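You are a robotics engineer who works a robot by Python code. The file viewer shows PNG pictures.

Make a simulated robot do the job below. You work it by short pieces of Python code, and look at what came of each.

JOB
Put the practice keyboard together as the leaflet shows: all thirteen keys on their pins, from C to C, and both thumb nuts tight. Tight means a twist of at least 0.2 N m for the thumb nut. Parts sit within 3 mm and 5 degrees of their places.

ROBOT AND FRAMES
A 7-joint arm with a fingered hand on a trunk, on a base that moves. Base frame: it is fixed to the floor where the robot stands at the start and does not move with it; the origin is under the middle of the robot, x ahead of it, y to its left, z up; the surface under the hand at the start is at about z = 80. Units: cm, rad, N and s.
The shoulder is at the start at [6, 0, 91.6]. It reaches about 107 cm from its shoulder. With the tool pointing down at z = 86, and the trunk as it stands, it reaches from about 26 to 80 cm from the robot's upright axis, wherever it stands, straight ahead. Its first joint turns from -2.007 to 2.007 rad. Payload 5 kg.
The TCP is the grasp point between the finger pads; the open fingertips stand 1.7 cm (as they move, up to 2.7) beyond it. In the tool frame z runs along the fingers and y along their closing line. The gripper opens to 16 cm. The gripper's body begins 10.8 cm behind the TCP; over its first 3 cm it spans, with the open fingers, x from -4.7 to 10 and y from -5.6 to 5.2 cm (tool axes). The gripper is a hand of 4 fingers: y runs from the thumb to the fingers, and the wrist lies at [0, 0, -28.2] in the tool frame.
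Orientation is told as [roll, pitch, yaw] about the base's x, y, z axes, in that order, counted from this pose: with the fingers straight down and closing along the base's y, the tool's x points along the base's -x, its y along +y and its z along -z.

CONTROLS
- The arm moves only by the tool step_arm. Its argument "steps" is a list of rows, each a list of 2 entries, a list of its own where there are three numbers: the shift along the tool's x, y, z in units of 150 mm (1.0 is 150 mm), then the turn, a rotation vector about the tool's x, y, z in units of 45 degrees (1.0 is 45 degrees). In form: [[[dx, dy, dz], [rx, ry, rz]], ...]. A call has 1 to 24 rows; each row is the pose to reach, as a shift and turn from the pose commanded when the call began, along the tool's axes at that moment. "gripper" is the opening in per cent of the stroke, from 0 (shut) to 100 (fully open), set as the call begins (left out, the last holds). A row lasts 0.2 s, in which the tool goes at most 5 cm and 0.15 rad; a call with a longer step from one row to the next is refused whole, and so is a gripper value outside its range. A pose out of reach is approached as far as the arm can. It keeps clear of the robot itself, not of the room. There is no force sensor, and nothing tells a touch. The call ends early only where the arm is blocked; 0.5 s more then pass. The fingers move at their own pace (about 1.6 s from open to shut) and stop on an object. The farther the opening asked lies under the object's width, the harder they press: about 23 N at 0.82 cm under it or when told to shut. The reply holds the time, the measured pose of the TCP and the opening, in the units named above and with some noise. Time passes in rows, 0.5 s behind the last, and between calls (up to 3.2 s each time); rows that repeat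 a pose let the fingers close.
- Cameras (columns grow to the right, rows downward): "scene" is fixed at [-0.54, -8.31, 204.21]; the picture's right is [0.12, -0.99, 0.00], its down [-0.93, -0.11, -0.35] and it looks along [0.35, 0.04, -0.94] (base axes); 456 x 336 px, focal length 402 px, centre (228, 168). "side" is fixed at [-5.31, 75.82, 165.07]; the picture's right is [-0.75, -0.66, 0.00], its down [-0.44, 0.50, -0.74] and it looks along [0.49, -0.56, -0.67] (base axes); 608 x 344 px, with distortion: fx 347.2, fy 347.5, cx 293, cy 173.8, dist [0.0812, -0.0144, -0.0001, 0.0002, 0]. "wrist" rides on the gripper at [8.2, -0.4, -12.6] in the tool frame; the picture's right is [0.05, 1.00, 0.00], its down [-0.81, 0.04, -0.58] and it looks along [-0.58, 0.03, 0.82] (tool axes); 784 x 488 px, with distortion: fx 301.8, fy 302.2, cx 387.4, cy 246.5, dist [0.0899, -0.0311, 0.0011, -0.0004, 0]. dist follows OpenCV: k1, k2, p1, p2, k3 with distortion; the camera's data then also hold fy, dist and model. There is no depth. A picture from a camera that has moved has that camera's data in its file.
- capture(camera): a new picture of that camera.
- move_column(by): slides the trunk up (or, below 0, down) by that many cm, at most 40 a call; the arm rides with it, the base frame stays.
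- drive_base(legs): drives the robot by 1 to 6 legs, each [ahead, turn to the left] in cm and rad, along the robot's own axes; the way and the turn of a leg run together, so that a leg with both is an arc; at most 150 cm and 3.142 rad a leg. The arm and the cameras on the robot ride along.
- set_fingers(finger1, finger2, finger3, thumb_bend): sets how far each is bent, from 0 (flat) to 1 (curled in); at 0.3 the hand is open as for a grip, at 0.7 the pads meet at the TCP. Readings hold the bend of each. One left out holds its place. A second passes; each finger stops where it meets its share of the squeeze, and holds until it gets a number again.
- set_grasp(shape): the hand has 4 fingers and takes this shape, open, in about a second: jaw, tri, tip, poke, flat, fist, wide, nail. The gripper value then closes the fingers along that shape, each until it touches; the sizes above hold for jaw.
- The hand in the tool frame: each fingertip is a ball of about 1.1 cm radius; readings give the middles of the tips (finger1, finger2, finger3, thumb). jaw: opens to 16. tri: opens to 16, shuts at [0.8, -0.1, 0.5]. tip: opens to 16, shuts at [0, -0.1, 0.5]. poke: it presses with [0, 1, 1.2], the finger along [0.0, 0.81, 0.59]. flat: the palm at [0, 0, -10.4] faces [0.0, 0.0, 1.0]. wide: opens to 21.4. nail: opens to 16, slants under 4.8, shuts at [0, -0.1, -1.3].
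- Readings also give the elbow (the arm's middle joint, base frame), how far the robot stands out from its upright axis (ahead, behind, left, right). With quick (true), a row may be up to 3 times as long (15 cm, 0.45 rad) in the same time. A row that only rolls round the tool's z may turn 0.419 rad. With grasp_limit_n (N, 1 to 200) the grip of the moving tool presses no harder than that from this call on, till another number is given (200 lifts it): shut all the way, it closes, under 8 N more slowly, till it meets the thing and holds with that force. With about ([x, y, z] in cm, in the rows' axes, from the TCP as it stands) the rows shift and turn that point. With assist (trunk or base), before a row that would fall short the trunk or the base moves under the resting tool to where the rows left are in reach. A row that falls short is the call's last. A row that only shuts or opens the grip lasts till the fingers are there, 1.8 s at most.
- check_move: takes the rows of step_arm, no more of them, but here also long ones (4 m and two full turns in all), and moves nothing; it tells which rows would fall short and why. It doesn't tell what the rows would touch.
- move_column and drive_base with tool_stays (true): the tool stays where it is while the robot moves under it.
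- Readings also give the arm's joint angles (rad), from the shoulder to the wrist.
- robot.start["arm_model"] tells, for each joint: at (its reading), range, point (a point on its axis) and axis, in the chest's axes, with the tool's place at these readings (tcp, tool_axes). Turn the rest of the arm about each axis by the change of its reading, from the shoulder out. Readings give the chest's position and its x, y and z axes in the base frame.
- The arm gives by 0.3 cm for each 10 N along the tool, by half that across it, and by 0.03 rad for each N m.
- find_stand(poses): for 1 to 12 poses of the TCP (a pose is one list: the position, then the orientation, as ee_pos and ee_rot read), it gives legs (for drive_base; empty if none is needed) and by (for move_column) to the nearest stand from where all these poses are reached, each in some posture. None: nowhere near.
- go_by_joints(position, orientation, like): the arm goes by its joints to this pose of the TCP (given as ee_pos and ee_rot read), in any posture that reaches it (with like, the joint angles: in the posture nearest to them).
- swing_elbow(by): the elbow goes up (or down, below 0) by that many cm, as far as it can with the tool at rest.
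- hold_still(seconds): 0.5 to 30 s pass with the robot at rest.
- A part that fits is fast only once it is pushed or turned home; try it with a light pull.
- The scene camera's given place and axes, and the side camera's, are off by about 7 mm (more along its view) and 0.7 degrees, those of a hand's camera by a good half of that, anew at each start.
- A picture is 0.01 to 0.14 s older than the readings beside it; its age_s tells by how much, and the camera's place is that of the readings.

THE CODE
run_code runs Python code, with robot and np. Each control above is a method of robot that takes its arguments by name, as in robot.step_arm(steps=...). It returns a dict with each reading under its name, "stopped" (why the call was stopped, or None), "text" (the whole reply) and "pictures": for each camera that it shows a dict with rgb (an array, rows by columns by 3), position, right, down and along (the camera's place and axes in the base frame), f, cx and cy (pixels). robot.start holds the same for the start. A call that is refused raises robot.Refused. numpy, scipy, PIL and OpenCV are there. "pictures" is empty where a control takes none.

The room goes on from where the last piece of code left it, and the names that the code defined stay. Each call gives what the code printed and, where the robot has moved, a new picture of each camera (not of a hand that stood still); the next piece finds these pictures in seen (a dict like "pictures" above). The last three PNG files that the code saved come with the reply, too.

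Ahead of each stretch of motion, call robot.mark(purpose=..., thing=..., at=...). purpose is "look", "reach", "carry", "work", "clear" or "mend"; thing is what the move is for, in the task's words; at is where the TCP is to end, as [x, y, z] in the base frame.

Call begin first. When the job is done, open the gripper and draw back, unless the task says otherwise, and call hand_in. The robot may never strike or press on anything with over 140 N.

Request:
begin()

```text
The code runs in /workdir/runs/start0.
time: 0.0
ee_pos: [44.84, -31.0, 103.6]
ee_rot: [-0.002, 0.0, 0.0]
opening: 16.02
shape: jaw
bend: [0.3, 0.3, 0.3, 0.3]
fingertips: [[3.1, 8.97, 0.72], [-0.03, 8.92, 0.66], [-3.0, 8.94, 0.71], [-0.05, -9.21, 0.43]]
joint angles: [0.637, 0.164, -0.042, 1.438, -0.586, 1.866, -2.843]
elbow: [14.09, -6.3, 129.0]
trunk travel left (down, up): [-52.5, 46.5]
robot x, y, heading: [0.2, 0.17, 0.0]
stands out: [51.0, 30.2, 34.5, 41.7]
chest position: [-0.01, 0.01, 91.7]
chest axes: [[1.0, 0.0, 0.0], [0.0, 1.0, 0.0], [0.0, 0.0, 1.0]]
at 0 s; pictures: scene, wrist, side
```

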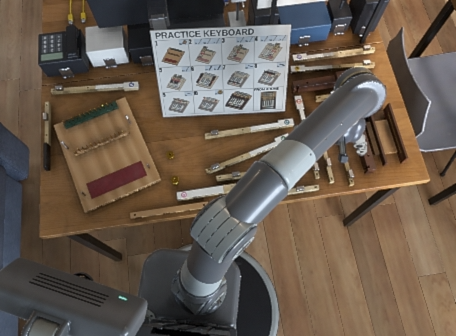

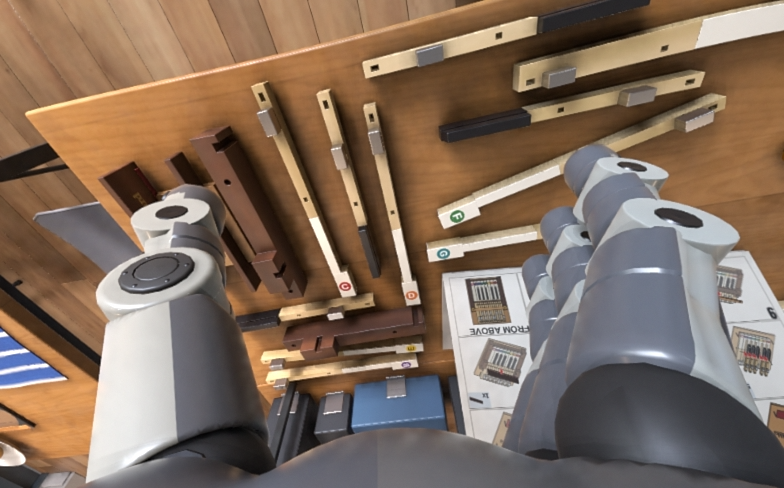

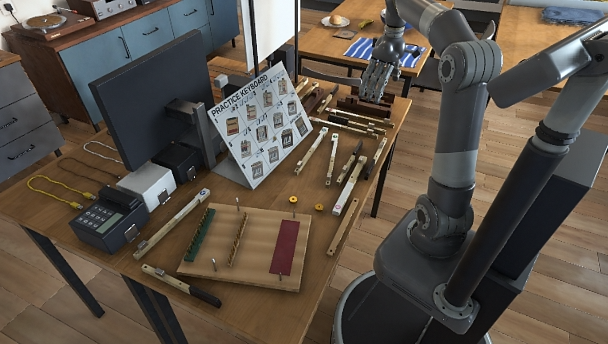

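```python
import numpy as np, cv2, os
from PIL import Image
print(os.getcwd())
S=robot.start
print(S.keys())
for k,v in S['pictures'].items():
    print(k,{a:(b if a!='rgb' else b.shape) for a,b in v.items()})
print(S['arm_model'])
def up(img,box,s,name):
    x0,y0,x1,y1=box
    c=img[y0:y1,x0:x1]
    c=cv2.resize(c,None,fx=s,fy=s,interpolation=cv2.INTER_CUBIC)
    Image.fromarray(c).save(name)
P=S['pictures']
up(P['scene']['rgb'],(140,15,305,125),8,'a.png')
up(P['scene']['rgb'],(20,20,456,250),3.5,'b.png')
up(P['side']['rgb'],(110,50,420,330),4,'c.png')
```

```text
/workdir/runs/start0
dict_keys(['stopped', 'text', 'time', 'ee_pos', 'ee_rot', 'opening', 'shape', 'bend', 'fingertips', 'joint angles', 'elbow', 'trunk travel left (down, up)', 'robot x, y, heading', 'stands out', 'chest position', 'chest axes', 'pictures', 'arm_model'])
scene {'position': array([ -0.54,  -8.31, 204.21]), 'right': array([ 0.1168, -0.9932,  0.    ]), 'down': array([-0.9302, -0.1094, -0.3504]), 'along': array([ 0.348 ,  0.0409, -0.9366]), 'f': 402.1, 'cx': 228.0, 'cy': 168.0, 'age_s': 0.111, 'rgb': (336, 456, 3)}
wrist {'position': array([ 36.74, -31.32, 115.97]), 'right': array([-5.100e-02,  9.987e-01,  6.000e-04]), 'down': array([0.8146, 0.0414, 0.5786]), 'along': array([ 0.5778,  0.03  , -0.8156]), 'f': 301.8, 'cx': 387.4, 'cy': 246.5, 'fy': 302.2, 'dist': array([ 0.0899, -0.0311,  0.0011, -0.0004,  0.    ]), 'model': 'radial', 'age_s': 0.126, 'rgb': (488, 784, 3)}
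side {'position': array([ -5.31,  75.82, 165.07]), 'right': array([-0.7516, -0.6596,  0.    ]), 'down': array([-0.4425,  0.5042, -0.7416]), 'along': array([ 0.4892, -0.5574, -0.6708]), 'f': 347.2, 'cx': 293.0, 'cy': 173.8, 'fy': 347.5, 'dist': array([ 0.0812, -0.0144, -0.0001,  0.0002,  0.    ]), 'model': 'radial', 'age_s': 0.111, 'rgb': (344, 608, 3)}
{'at': [0.63617, 0.16476, -0.04189, 1.43745, -0.58608, 1.86663, -2.84244], 'range': [[-1.95477, 1.95477], [-0.31416, 2.70526], [-2.56563, 2.56563], [0.03491, 2.56563], [-2.86234, 2.86234], [-2.86234, 2.86234], [-3.00197, 3.00197]], 'point': [[6.0, 0.0, -9.99], [6.0, 0.0, 0.01], [7.53, -1.13, 11.46], [14.14, -6.21, 37.52], [24.04, -14.15, 41.08], [44.86, -30.91, 40.24], [44.86, -30.91, 33.24]], 'axis': [[0.0, 0.0, -1.0], [0.5941, 0.8044, 0.0], [0.1319, -0.0974, 0.9865], [0.6269, 0.7791, -0.0069], [0.7786, -0.6267, -0.0313], [0.8279, 0.2554, -0.4994], [0.0008, 0.0005, -1.0]], 'slides': [False, False, False, False, False, False, False], 'tcp': [44.88, -30.89, 12.07], 'tool_axes': [[-1.0, 0.0001, -0.0008], [0.0001, 1.0, 0.0005], [0.0008, 0.0005, -1.0]]}
at 0 s; pictures: a.png, b.png, c.png
```

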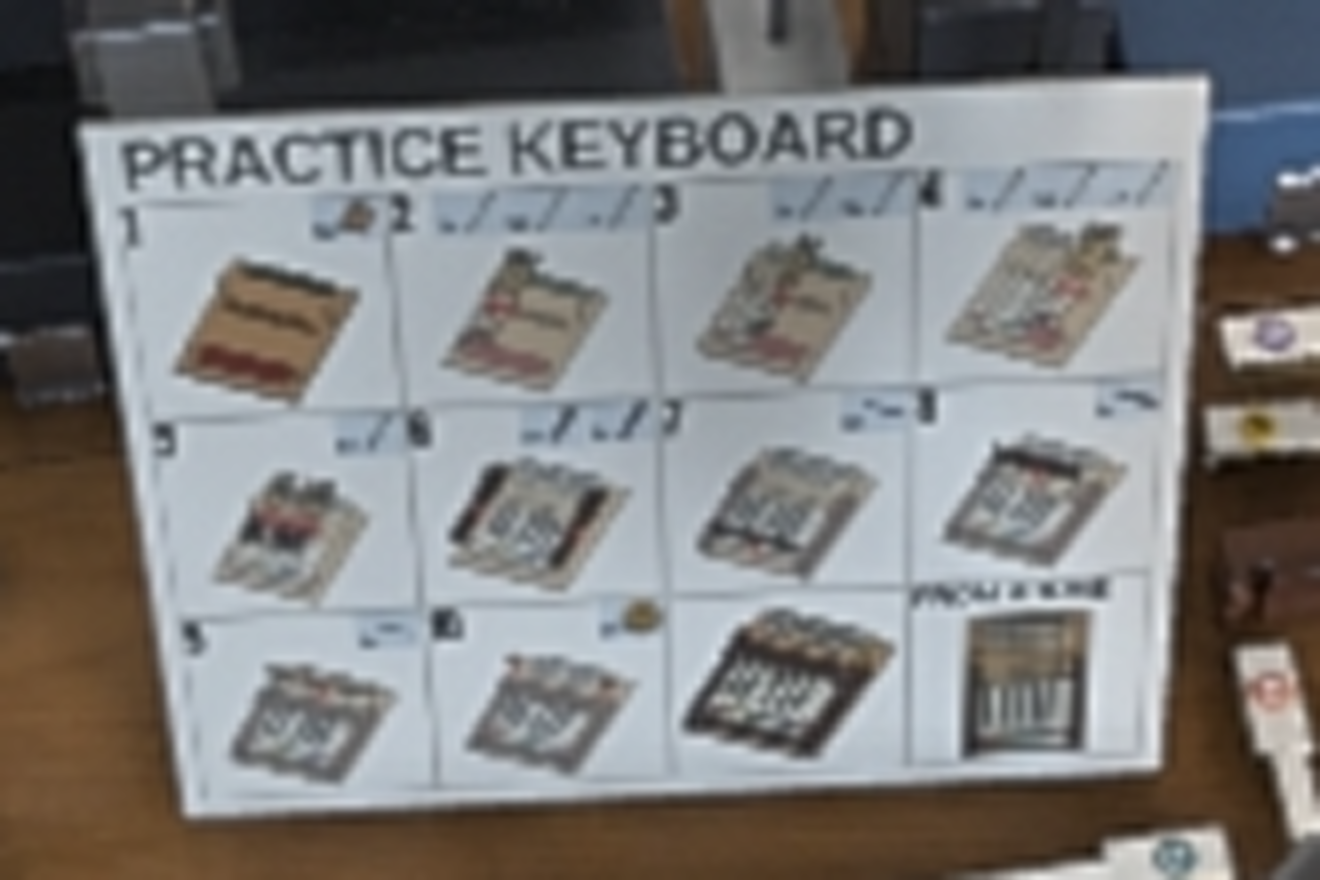

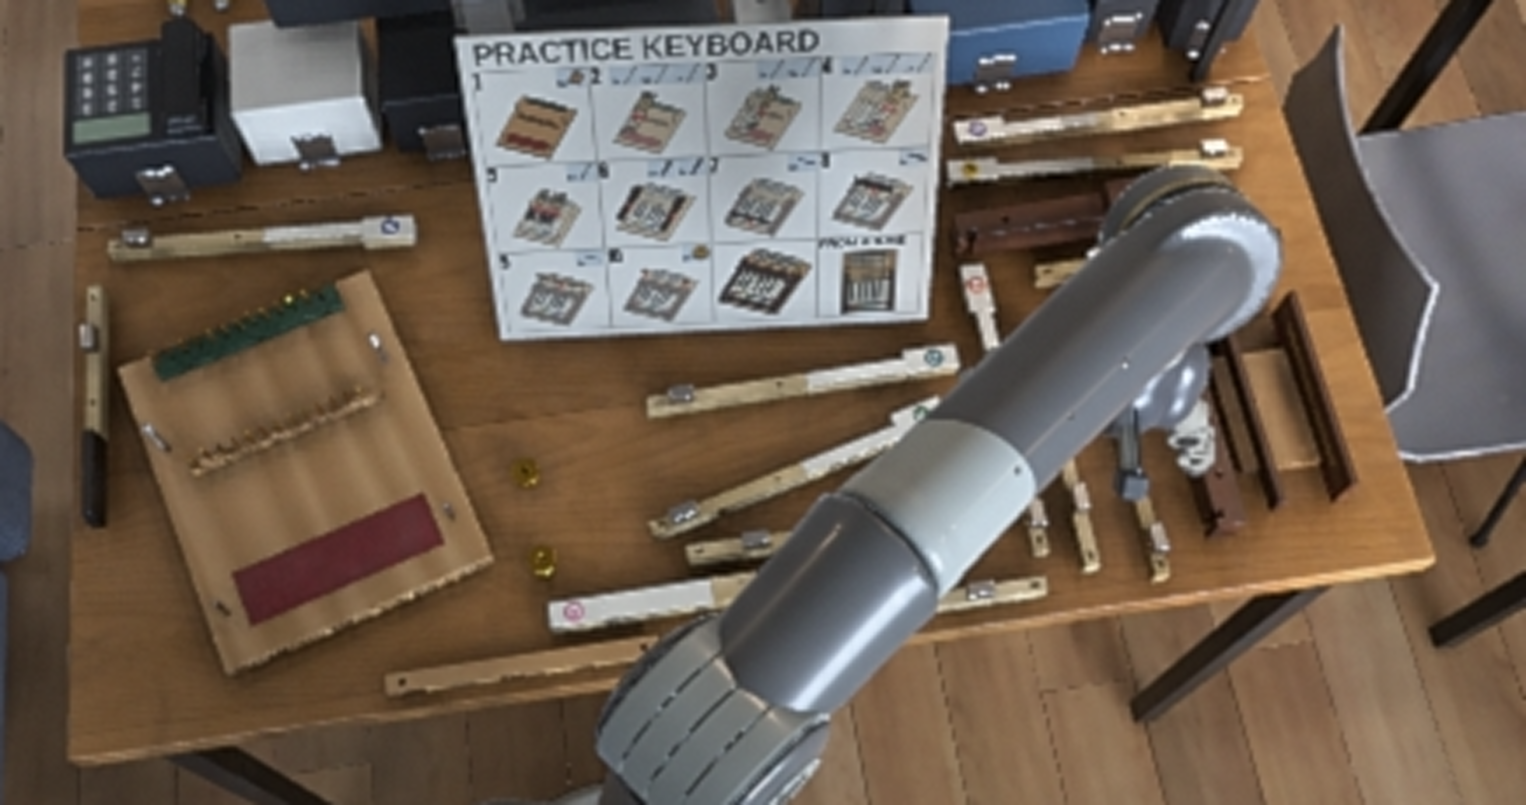

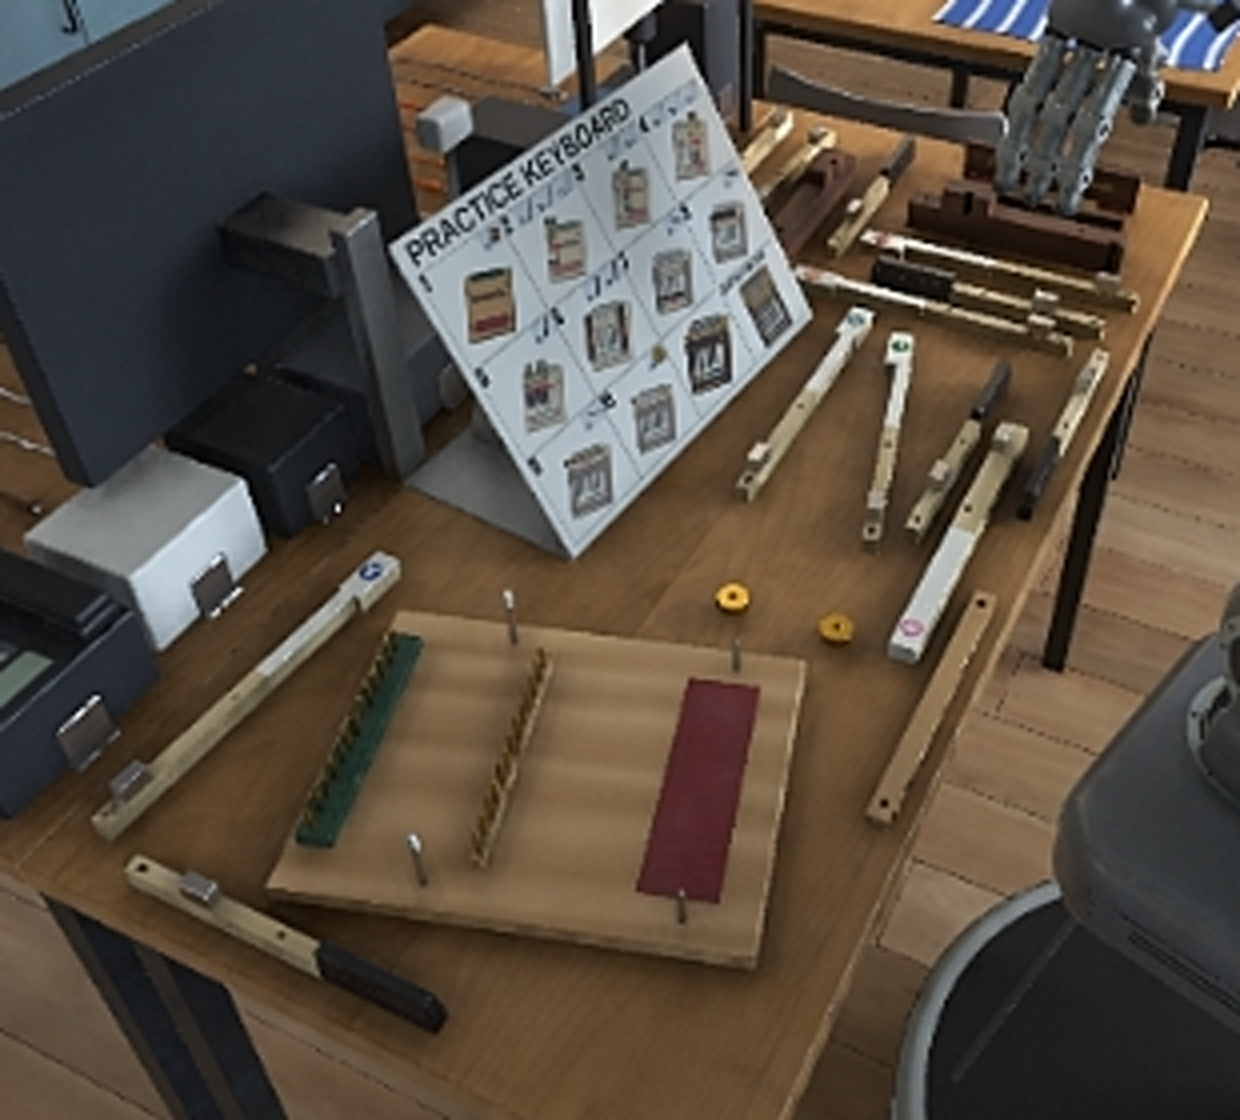

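```python
up(P['wrist']['rgb'],(20,60,440,420),3.5,'a.png')
up(P['wrist']['rgb'],(340,0,784,300),3.3,'b.png')
w=P['wrist']['rgb'][::-1,::-1].copy()
up(w,(784-560,488-440,784-230,488-250),5,'c.png')
```

```text
at 0 s; pictures: a.png, b.png, c.png
```

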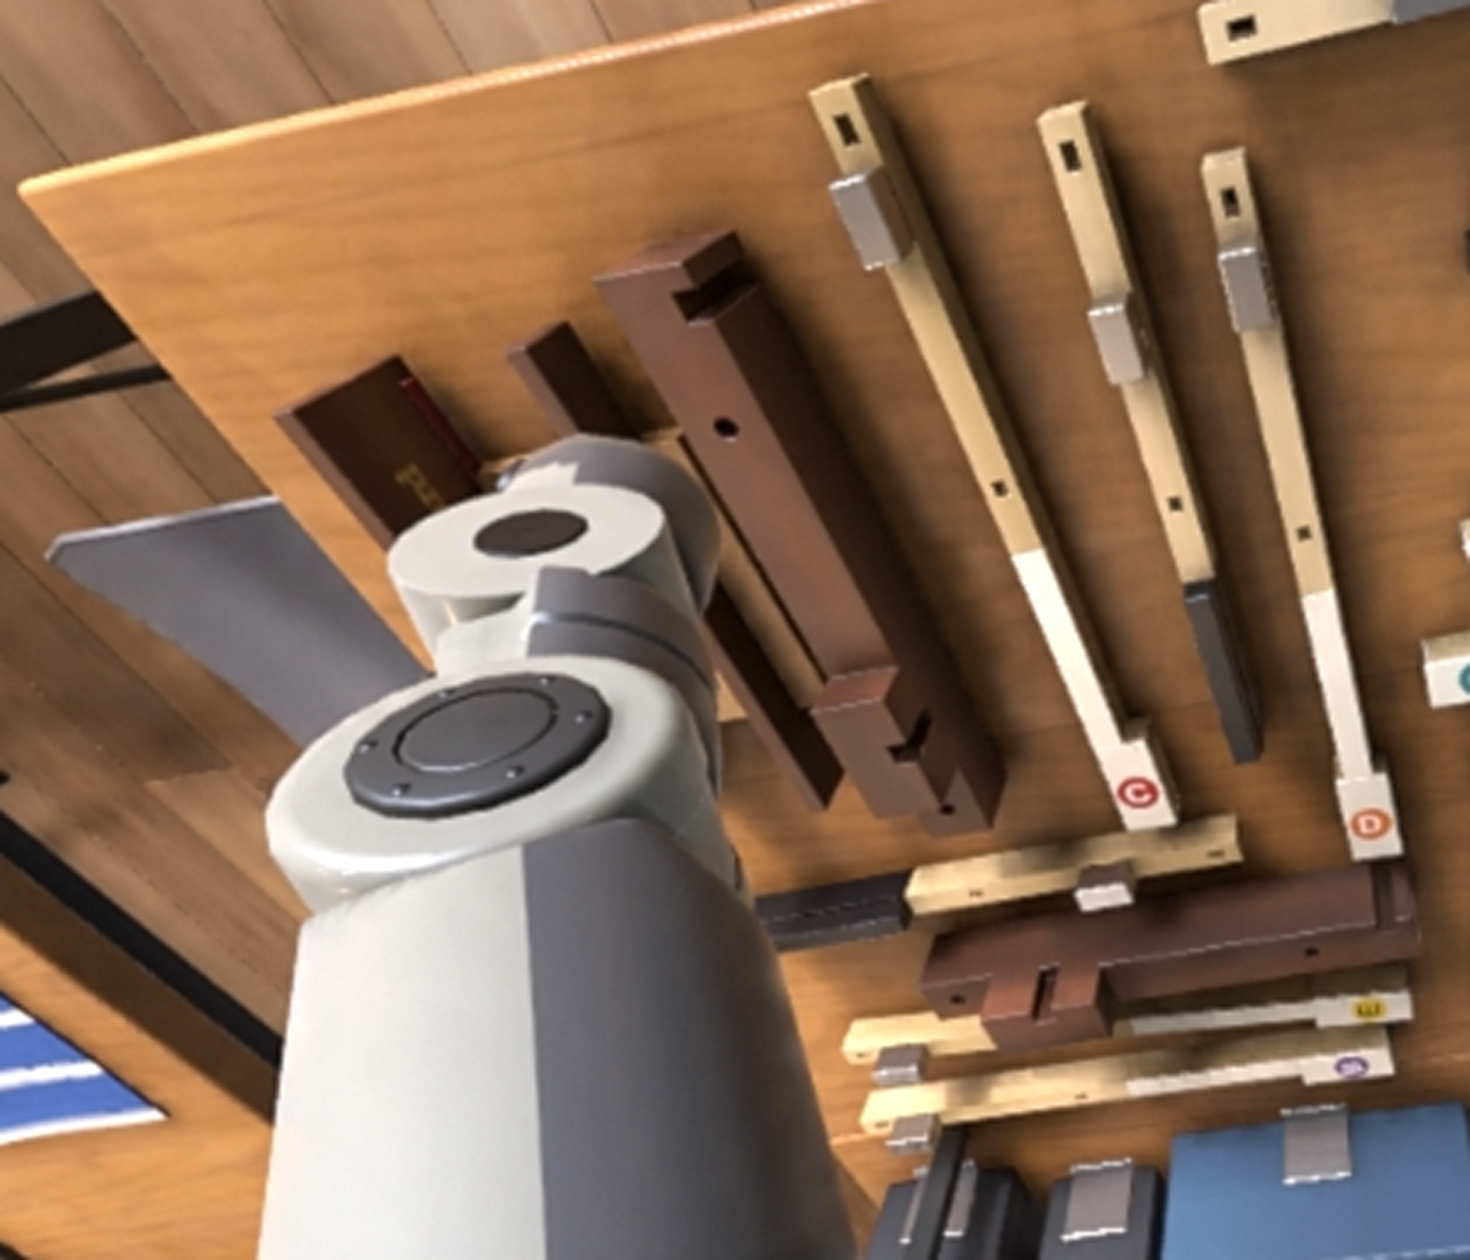

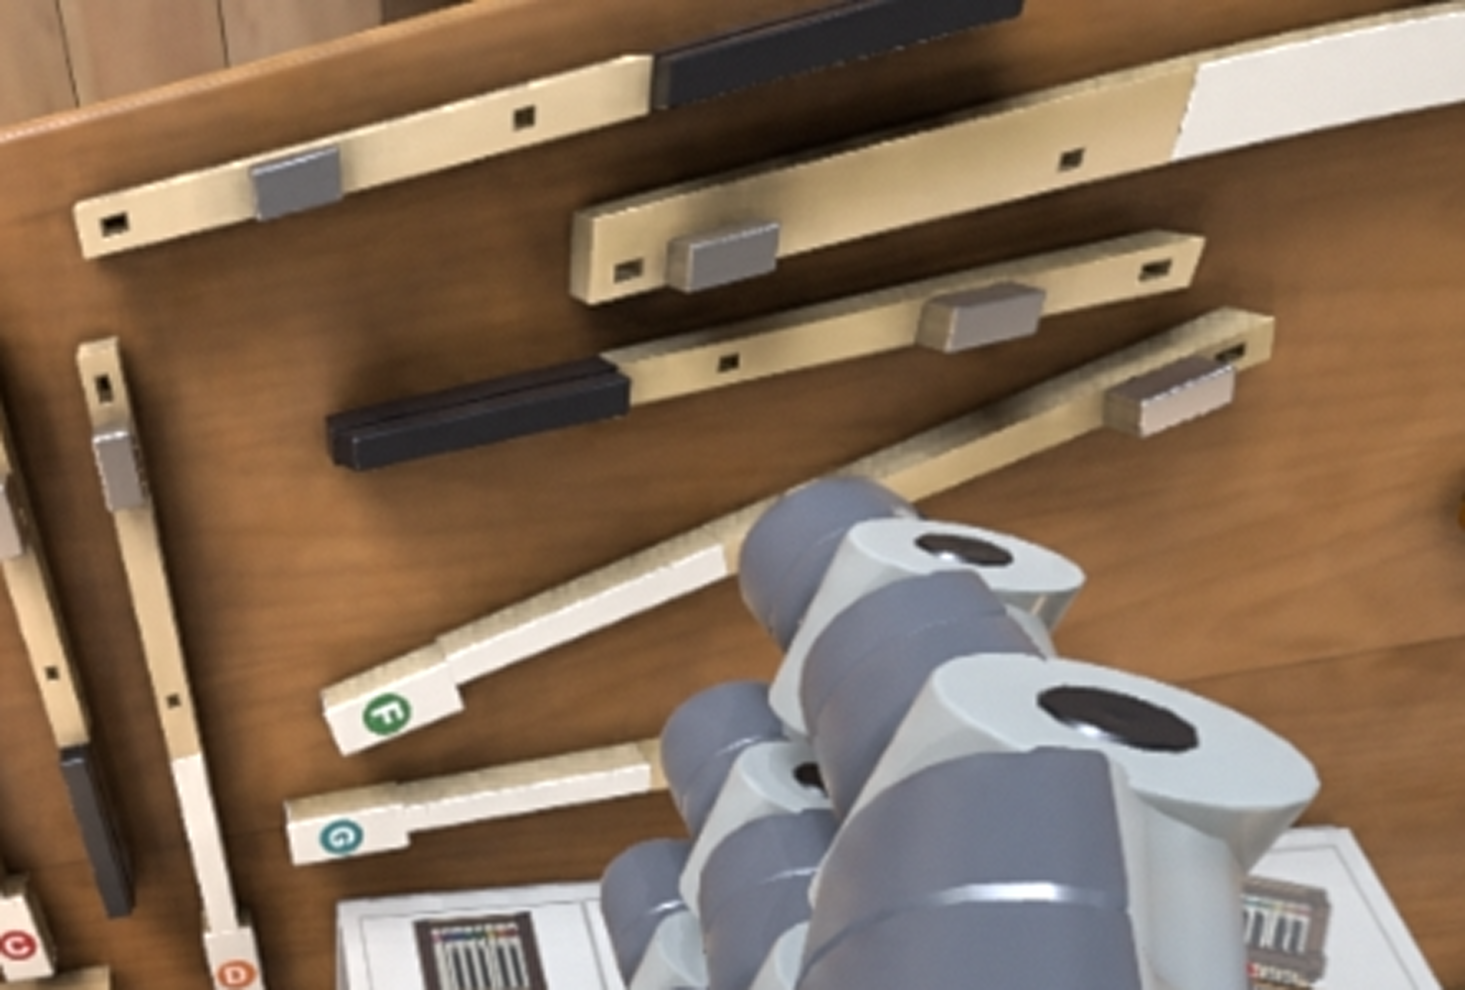

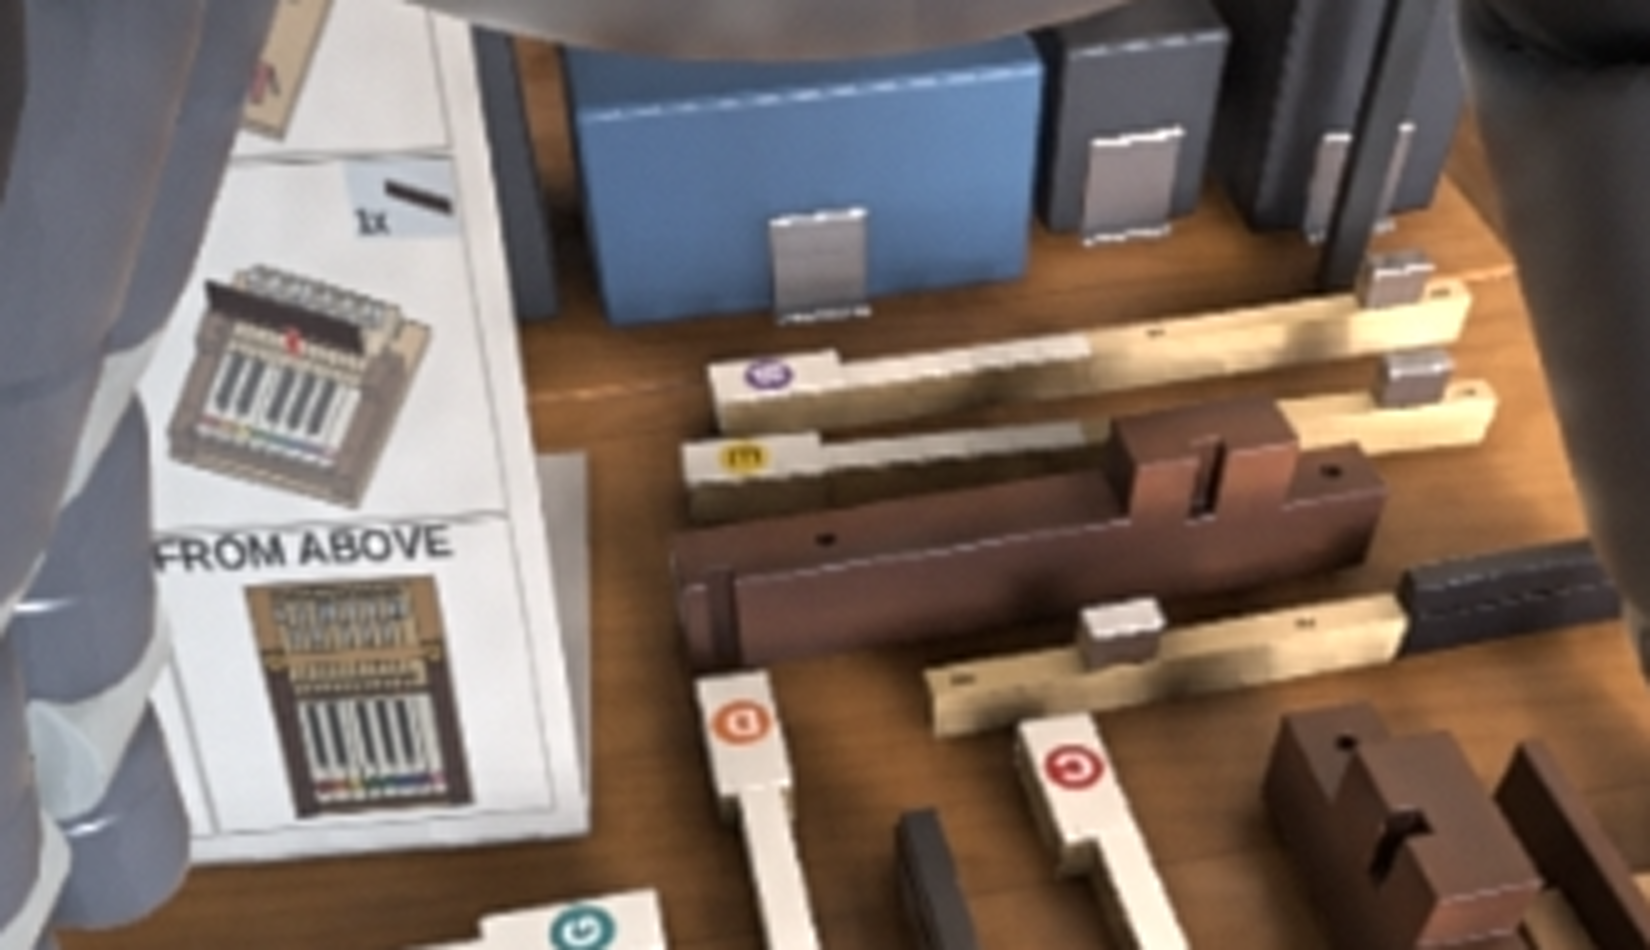

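```python
import pickle
from scipy.spatial.transform import Rotation as Rot
R0=np.diag([-1.,1.,-1.])
def Rtool(rpy): return Rot.from_euler('xyz',rpy).as_matrix()@R0
def rpy_of(R): return Rot.from_matrix(R@R0.T).as_euler('xyz')
class Cam:
    def __init__(s,p):
        s.p=np.array(p['position'],float); 
        R=np.array([p['right'],p['down'],p['along']],float)
        u,_,vt=np.linalg.svd(R); s.R=u@vt
        s.K=np.array([[p['f'],0,p['cx']],[0,p.get('fy',p['f']),p['cy']],[0,0,1.]])
        s.d=np.array(p.get('dist',np.zeros(5)),float); s.img=p['rgb']
    def proj(s,X):
        X=np.asarray(X,float); c=(X-s.p)@s.R.T
        x=c[...,0]/c[...,2]; y=c[...,1]/c[...,2]; r2=x*x+y*y
        k1,k2,p1,p2,k3=s.d; q=1+k1*r2+k2*r2*r2+k3*r2**3
        xd=x*q+2*p1*x*y+p2*(r2+2*x*x); yd=y*q+p1*(r2+2*y*y)+2*p2*x*y
        uv=np.stack([xd*s.K[0,0]+s.K[0,2],yd*s.K[1,1]+s.K[1,2]],-1)
        bad=(c[...,2]<=0)|(r2>3.2)
        return np.where(bad[...,None],-1e4,uv)
    def ray(s,uv):
        uv=np.asarray(uv,float).reshape(-1,1,2)
        n=cv2.undistortPointsIter(uv,s.K,s.d,None,None,(cv2.TERM_CRITERIA_COUNT|cv2.TERM_CRITERIA_EPS,50,1e-10)).reshape(-1,2)
        d=np.c_[n,np.ones(len(n))]@s.R
        return d/np.linalg.norm(d,axis=1,keepdims=True)
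    def onz(s,uv,z):
        d=s.ray(uv); t=(z-s.p[2])/d[:,2]
        return np.squeeze(s.p+d*t[:,None])
def tri(cams,uvs):
    A=np.zeros((3,3));b=np.zeros(3)
    for c,uv in zip(cams,uvs):
        d=c.ray(uv)[0];M=np.eye(3)-np.outer(d,d);A+=M;b+=M@c.p
    X=np.linalg.solve(A,b)
    return X,[np.round(c.proj(X)-uv,2) for c,uv in zip(cams,uvs)]
def ortho(c,xr,yr,z,s,name=None,grid=5):
    # picture: up=+x, left=+y
    H=int((xr[1]-xr[0])*s);W=int((yr[1]-yr[0])*s)
    xx=xr[1]-(np.arange(H))/s; yy=yr[1]-(np.arange(W))/s
    X=np.stack(np.broadcast_arrays(xx[:,None],yy[None,:],z),-1)
    uv=c.proj(X).astype(np.float32)
    o=cv2.remap(c.img,uv[...,0],uv[...,1],cv2.INTER_CUBIC)
    o=np.clip(o,0,255).astype(np.uint8).copy()
    if grid:
        for x in np.arange(np.ceil(xr[0]/grid)*grid,xr[1],grid):
            r=int(round((xr[1]-x)*s)); cv2.putText(o,'%g'%x,(2,r-2),0,0.45,(255,255,0),1)
            for y in np.arange(np.ceil(yr[0]/grid)*grid,yr[1],grid):
                cc=int(round((yr[1]-y)*s)); cv2.drawMarker(o,(cc,r),(0,255,255),cv2.MARKER_CROSS,7,1)
        for y in np.arange(np.ceil(yr[0]/grid)*grid,yr[1],grid):
            cc=int(round((yr[1]-y)*s)); cv2.putText(o,'%g'%y,(cc+2,12),0,0.45,(255,255,0),1)
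    if name: Image.fromarray(o).save(name)
    return o
r=robot.capture(camera='scene'); print(r.keys(), r['time'], r['ee_pos'], r['ee_rot'])
def avgcap(cam,n=6):
    rs=[robot.capture(camera=cam) for i in range(n)]
    p=dict(rs[0]['pictures'][cam])
    p['rgb']=np.mean([r['pictures'][cam]['rgb'].astype(np.float32) for r in rs],0).round().astype(np.uint8)
    for k in ['position','right','down','along']:
        p[k]=np.mean([r['pictures'][cam][k] for r in rs],0)
    p['ee_pos']=np.mean([r['ee_pos'] for r in rs],0)
    p['ee_rot']=np.mean([r['ee_rot'] for r in rs],0)
    p['all']=[(r['time'],r['ee_pos'],r['ee_rot'],r['pictures'][cam]['position'],r['pictures'][cam]['along'],r['joint angles']) for r in rs]
    return p
w0=avgcap('wrist',4)
for a in w0['all']: print(a)
sc0=Cam(P['scene']); sd0=Cam(P['side']); cw0=Cam(w0)
ortho(sc0,(20,85),(-65,55),81.5,13,'a.png')
ortho(sd0,(20,85),(-65,55),81.5,13,'b.png')
ortho(cw0,(20,85),(-65,10),81.5,18,'c.png')
```

```text
Traceback (most recent call last):
  File "code3", line 53, in <module>
    r=robot.capture(camera='scene'); print(r.keys(), r['time'], r['ee_pos'], r['ee_rot'])
                                                     ~^^^^^^^^
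KeyError: 'time'
at 0 s; pictures: none, as the robot has not moved
```

```python
print(r.keys(), r['text'])
def avgcap(cam,n=6):
    rs=[robot.capture(camera=cam) for i in range(n)]
    p=dict(rs[0]['pictures'][cam])
    p['rgb']=np.mean([r['pictures'][cam]['rgb'].astype(np.float32) for r in rs],0).round().astype(np.uint8)
    for k in ['position','right','down','along']:
        p[k]=np.mean([r['pictures'][cam][k] for r in rs],0)
    p['all']=[(r['text'],r['pictures'][cam]['position'],r['pictures'][cam]['along'],r['pictures'][cam]['right']) for r in rs]
    p['std']=np.std([r['pictures'][cam]['rgb'].astype(np.float32) for r in rs],0).mean()
    return p
w0=avgcap('wrist',4)
for a in w0['all']: print(a)
print(w0['std'])
s0=avgcap('scene',6); d0=avgcap('side',6); print(s0['std'],d0['std'])
sc0=Cam(s0); sd0=Cam(d0); cw0=Cam(w0)
ortho(sc0,(20,85),(-65,55),81.5,13,'a.png')
ortho(sd0,(20,85),(-65,55),81.5,13,'b.png')
ortho(cw0,(20,85),(-65,10),81.5,18,'c.png')
```

```text
dict_keys(['stopped', 'text', 'taken', 'pictures']) taken
('taken', array([ 36.74, -31.32, 115.97]), array([ 0.5778,  0.03  , -0.8156]), array([-5.100e-02,  9.987e-01,  6.000e-04]))
('taken', array([ 36.74, -31.32, 115.97]), array([ 0.5778,  0.03  , -0.8156]), array([-5.100e-02,  9.987e-01,  6.000e-04]))
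('taken', array([ 36.74, -31.32, 115.97]), array([ 0.5778,  0.03  , -0.8156]), array([-5.100e-02,  9.987e-01,  6.000e-04]))
('taken', array([ 36.74, -31.32, 115.97]), array([ 0.5778,  0.03  , -0.8156]), array([-5.100e-02,  9.987e-01,  6.000e-04]))
4.909248
0.6637915 0.662836
at 0 s; pictures: a.png, b.png, c.png
```

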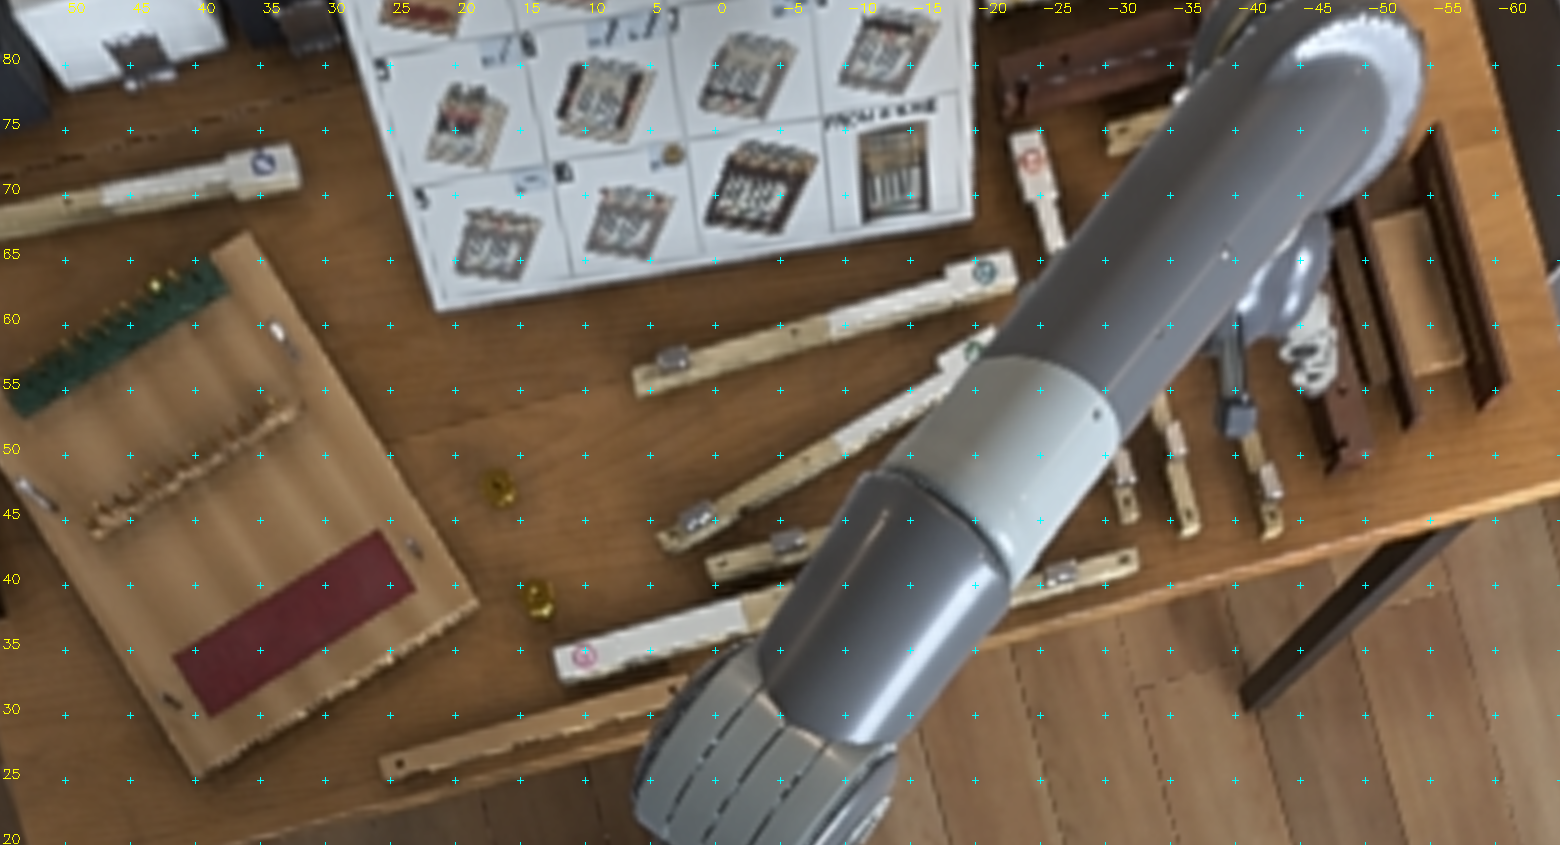

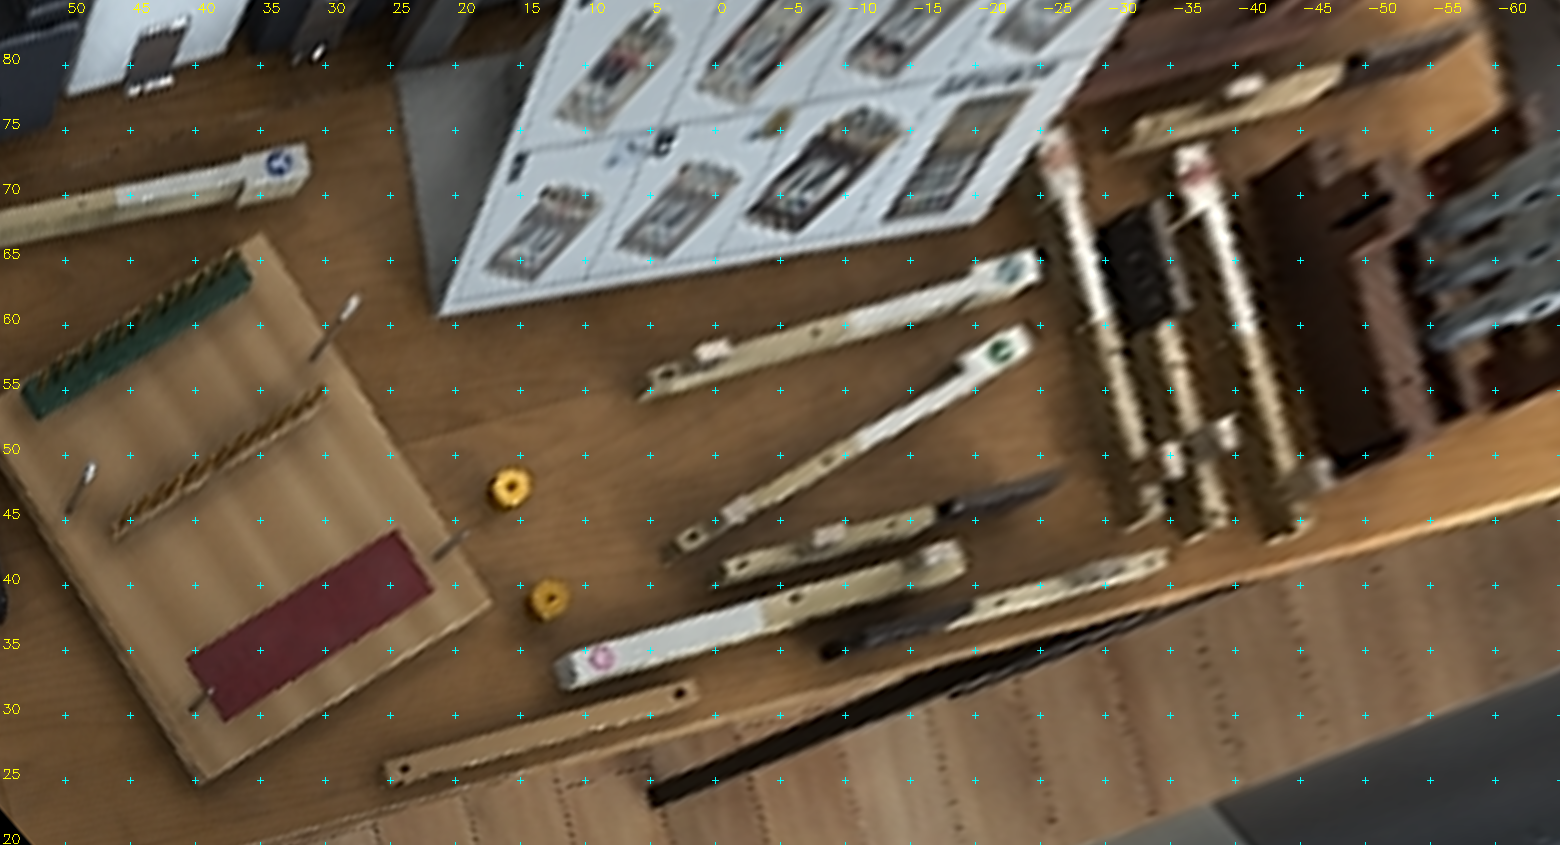

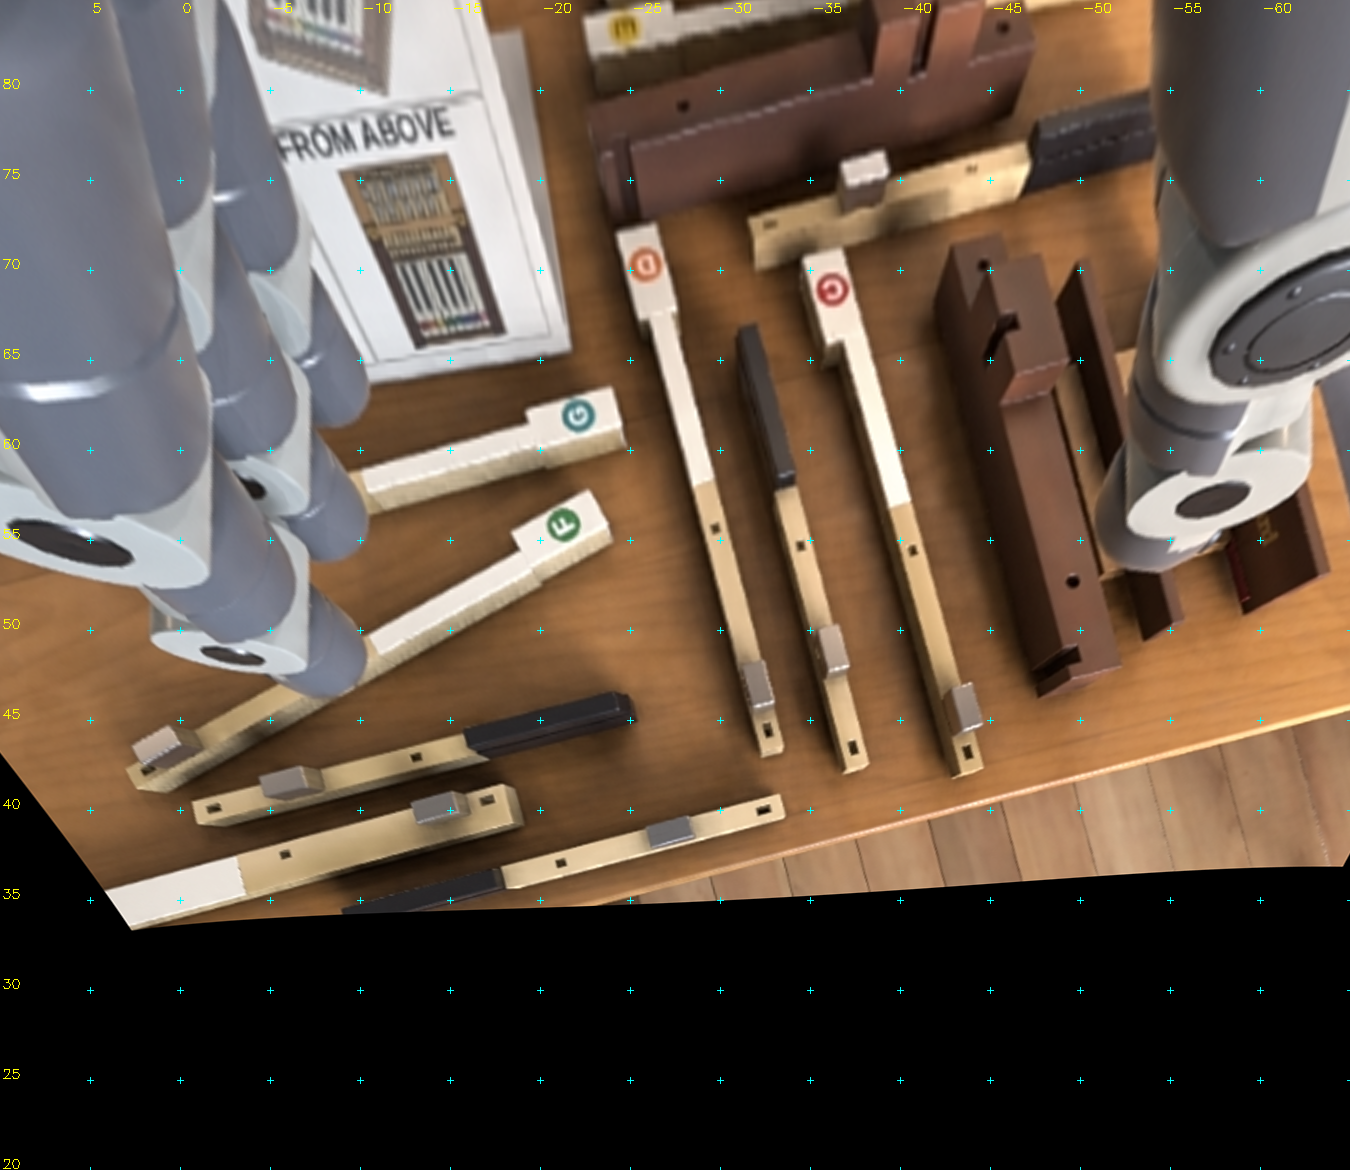

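```python
for n,a,b in [('TL',(149.6,30.2),(207.3,110.5)),('TR',(290.6,24.2),(281.3,60.3)),('BR',(285,110.7),(312.6,129)),('BL',(162.8,116.6),(252.6,189)),
  ('bedFL',(84.5,211.5),(299,288)),('bedFR',(160.5,179.5),(311,215)),('bedBR',(125,97),(209.7,203)),('bedBL',(53.5,125.5),(177,270.5)),
  ('nut1',(170.3,154.6),(292.7,199)),('nut2',(174.7,180),(318.5,206.3)),('railL',(134.5,214.5),(330.5,250.3)),('Asticker',(132,84.5),(202.5,192.5)),('Csticker',(183.3,194.3),(337.5,206.5)),('Gst',(286.3,121.7),(323.5,129.3)),('tablecorner',(429.5,179.5),(411.3,99))]:
    print(n,*tri([sc0,sd0],[a,b]))
print(tri([sc0,sd0,cw0],[(286.3,121.7),(323.5,129.3),(443.3,253.2)]))
AM=S['arm_model']
Aq=np.array(AM['at']);Ap=np.array(AM['point']);Aa=np.array(AM['axis']);Aa/=np.linalg.norm(Aa,axis=1,keepdims=True);Ar=np.array(AM['range'])
Atcp=np.array(AM['tcp']);AR=np.array(AM['tool_axes']).T
def fk(q,full=False):
    R=np.eye(3);t=np.zeros(3);pts=[];axs=[]
    for i in range(7):
        p=R@Ap[i]+t;a=R@Aa[i];pts.append(p);axs.append(a)
        Ri=Rot.from_rotvec(a*(q[i]-Aq[i])).as_matrix()
        R=Ri@R;t=Ri@(t-p)+p
    if full: return R@Atcp+t,R@AR,np.array(pts),np.array(axs)
    return R@Atcp+t,R@AR
print(fk(S['joint angles']))
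rs=[robot.capture(camera='wrist')['pictures']['wrist']['rgb'].astype(float) for i in range(4)]
print([x.mean() for x in rs],[np.abs(rs[0]-x).mean() for x in rs])
dd=np.abs(rs[0]-rs[1]).mean(2); Image.fromarray(np.clip(dd*8,0,255).astype(np.uint8)).save('a.png')
import inspect
print([m for m in dir(robot) if not m.startswith('_')])
print(robot.find_stand(poses=[[85,-38,83,0,0,1.8],[45,40,86,0,0,0.5]]))
```

```text
TL [ 75.39778998  23.76130309 107.72526286] [array([0.15, 0.47]), array([-0.36, -0.3 ])]
TR [ 82.37871001 -17.20677512 107.77551061] [array([0.07, 0.42]), array([-0.24, -0.22])]
BR [ 68.07245107 -20.01023739  81.49862527] [array([0.07, 0.49]), array([-0.32, -0.24])]
BL [60.96427868 21.34924168 81.56984487] [array([0.05, 0.27]), array([-0.22, -0.16])]
bedFL [24.85260391 39.39212518 82.83913608] [array([0.02, 0.73]), array([-0.72, -0.52])]
bedFR [38.12466258 17.94357847 82.52046799] [array([0.04, 0.4 ]), array([-0.34, -0.23])]
bedBR [66.38882379 35.41124845 82.28461367] [array([0.2 , 0.79]), array([-0.7, -0.5])]
bedBL [52.719248   56.86123351 82.82603046] [array([0.09, 0.35]), array([-0.38, -0.26])]
nut1 [47.13346514 16.33179254 82.22921121] [array([0.04, 0.29]), array([-0.24, -0.17])]
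nut2 [38.59113093 13.44334901 82.4414297 ] [array([0.02, 0.16]), array([-0.13, -0.09])]
railL [25.98472343 24.10647678 81.84698881] [array([0.02, 0.59]), array([-0.54, -0.37])]
Asticker [71.6697604  34.01953391 82.43023413] [array([0.1 , 0.39]), array([-0.34, -0.24])]
Csticker [33.9068453   9.86538192 82.92309142] [array([0.04, 0.65]), array([-0.55, -0.36])]
Gst [ 62.88849592 -20.53637687  83.4398922 ] [array([0.06, 0.49]), array([-0.33, -0.23])]
tablecorner [ 48.33050965 -67.67995229  82.0241833 ] [array([0.05, 0.5 ]), array([-0.31, -0.17])]
(array([ 63.19102981, -21.4228424 ,  81.84699982]), [array([2.1 , 2.11]), array([0.18, 1.76]), array([3.5 , 8.77])])
(array([ 44.83868306, -30.92511344,  12.0860572 ]), array([[-9.99999611e-01,  1.70163893e-04,  1.18306622e-03],
       [ 1.69667783e-04,  1.00000011e+00, -8.12826563e-05],
       [-1.18312986e-03, -8.11613712e-05, -9.99999742e-01]]))
[np.float64(108.81834521718524), np.float64(102.68356194936992), np.float64(112.38803041708486), np.float64(109.34672444797592)] [np.float64(0.0), np.float64(6.138228190866511), np.float64(3.5902641281922607), np.float64(0.9758358773837403)]
['Refused', 'start']
{'stopped': None, 'text': 'legs: [[0.0, -0.588], [27.04, 0.0], [0.0, 0.588]]\nby: 20.0', 'legs': [[0.0, -0.588], [27.04, 0.0], [0.0, 0.588]], 'by': 20.0, 'pictures': {}}
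at 0 s; pictures: scene, wrist, side, a.png
```

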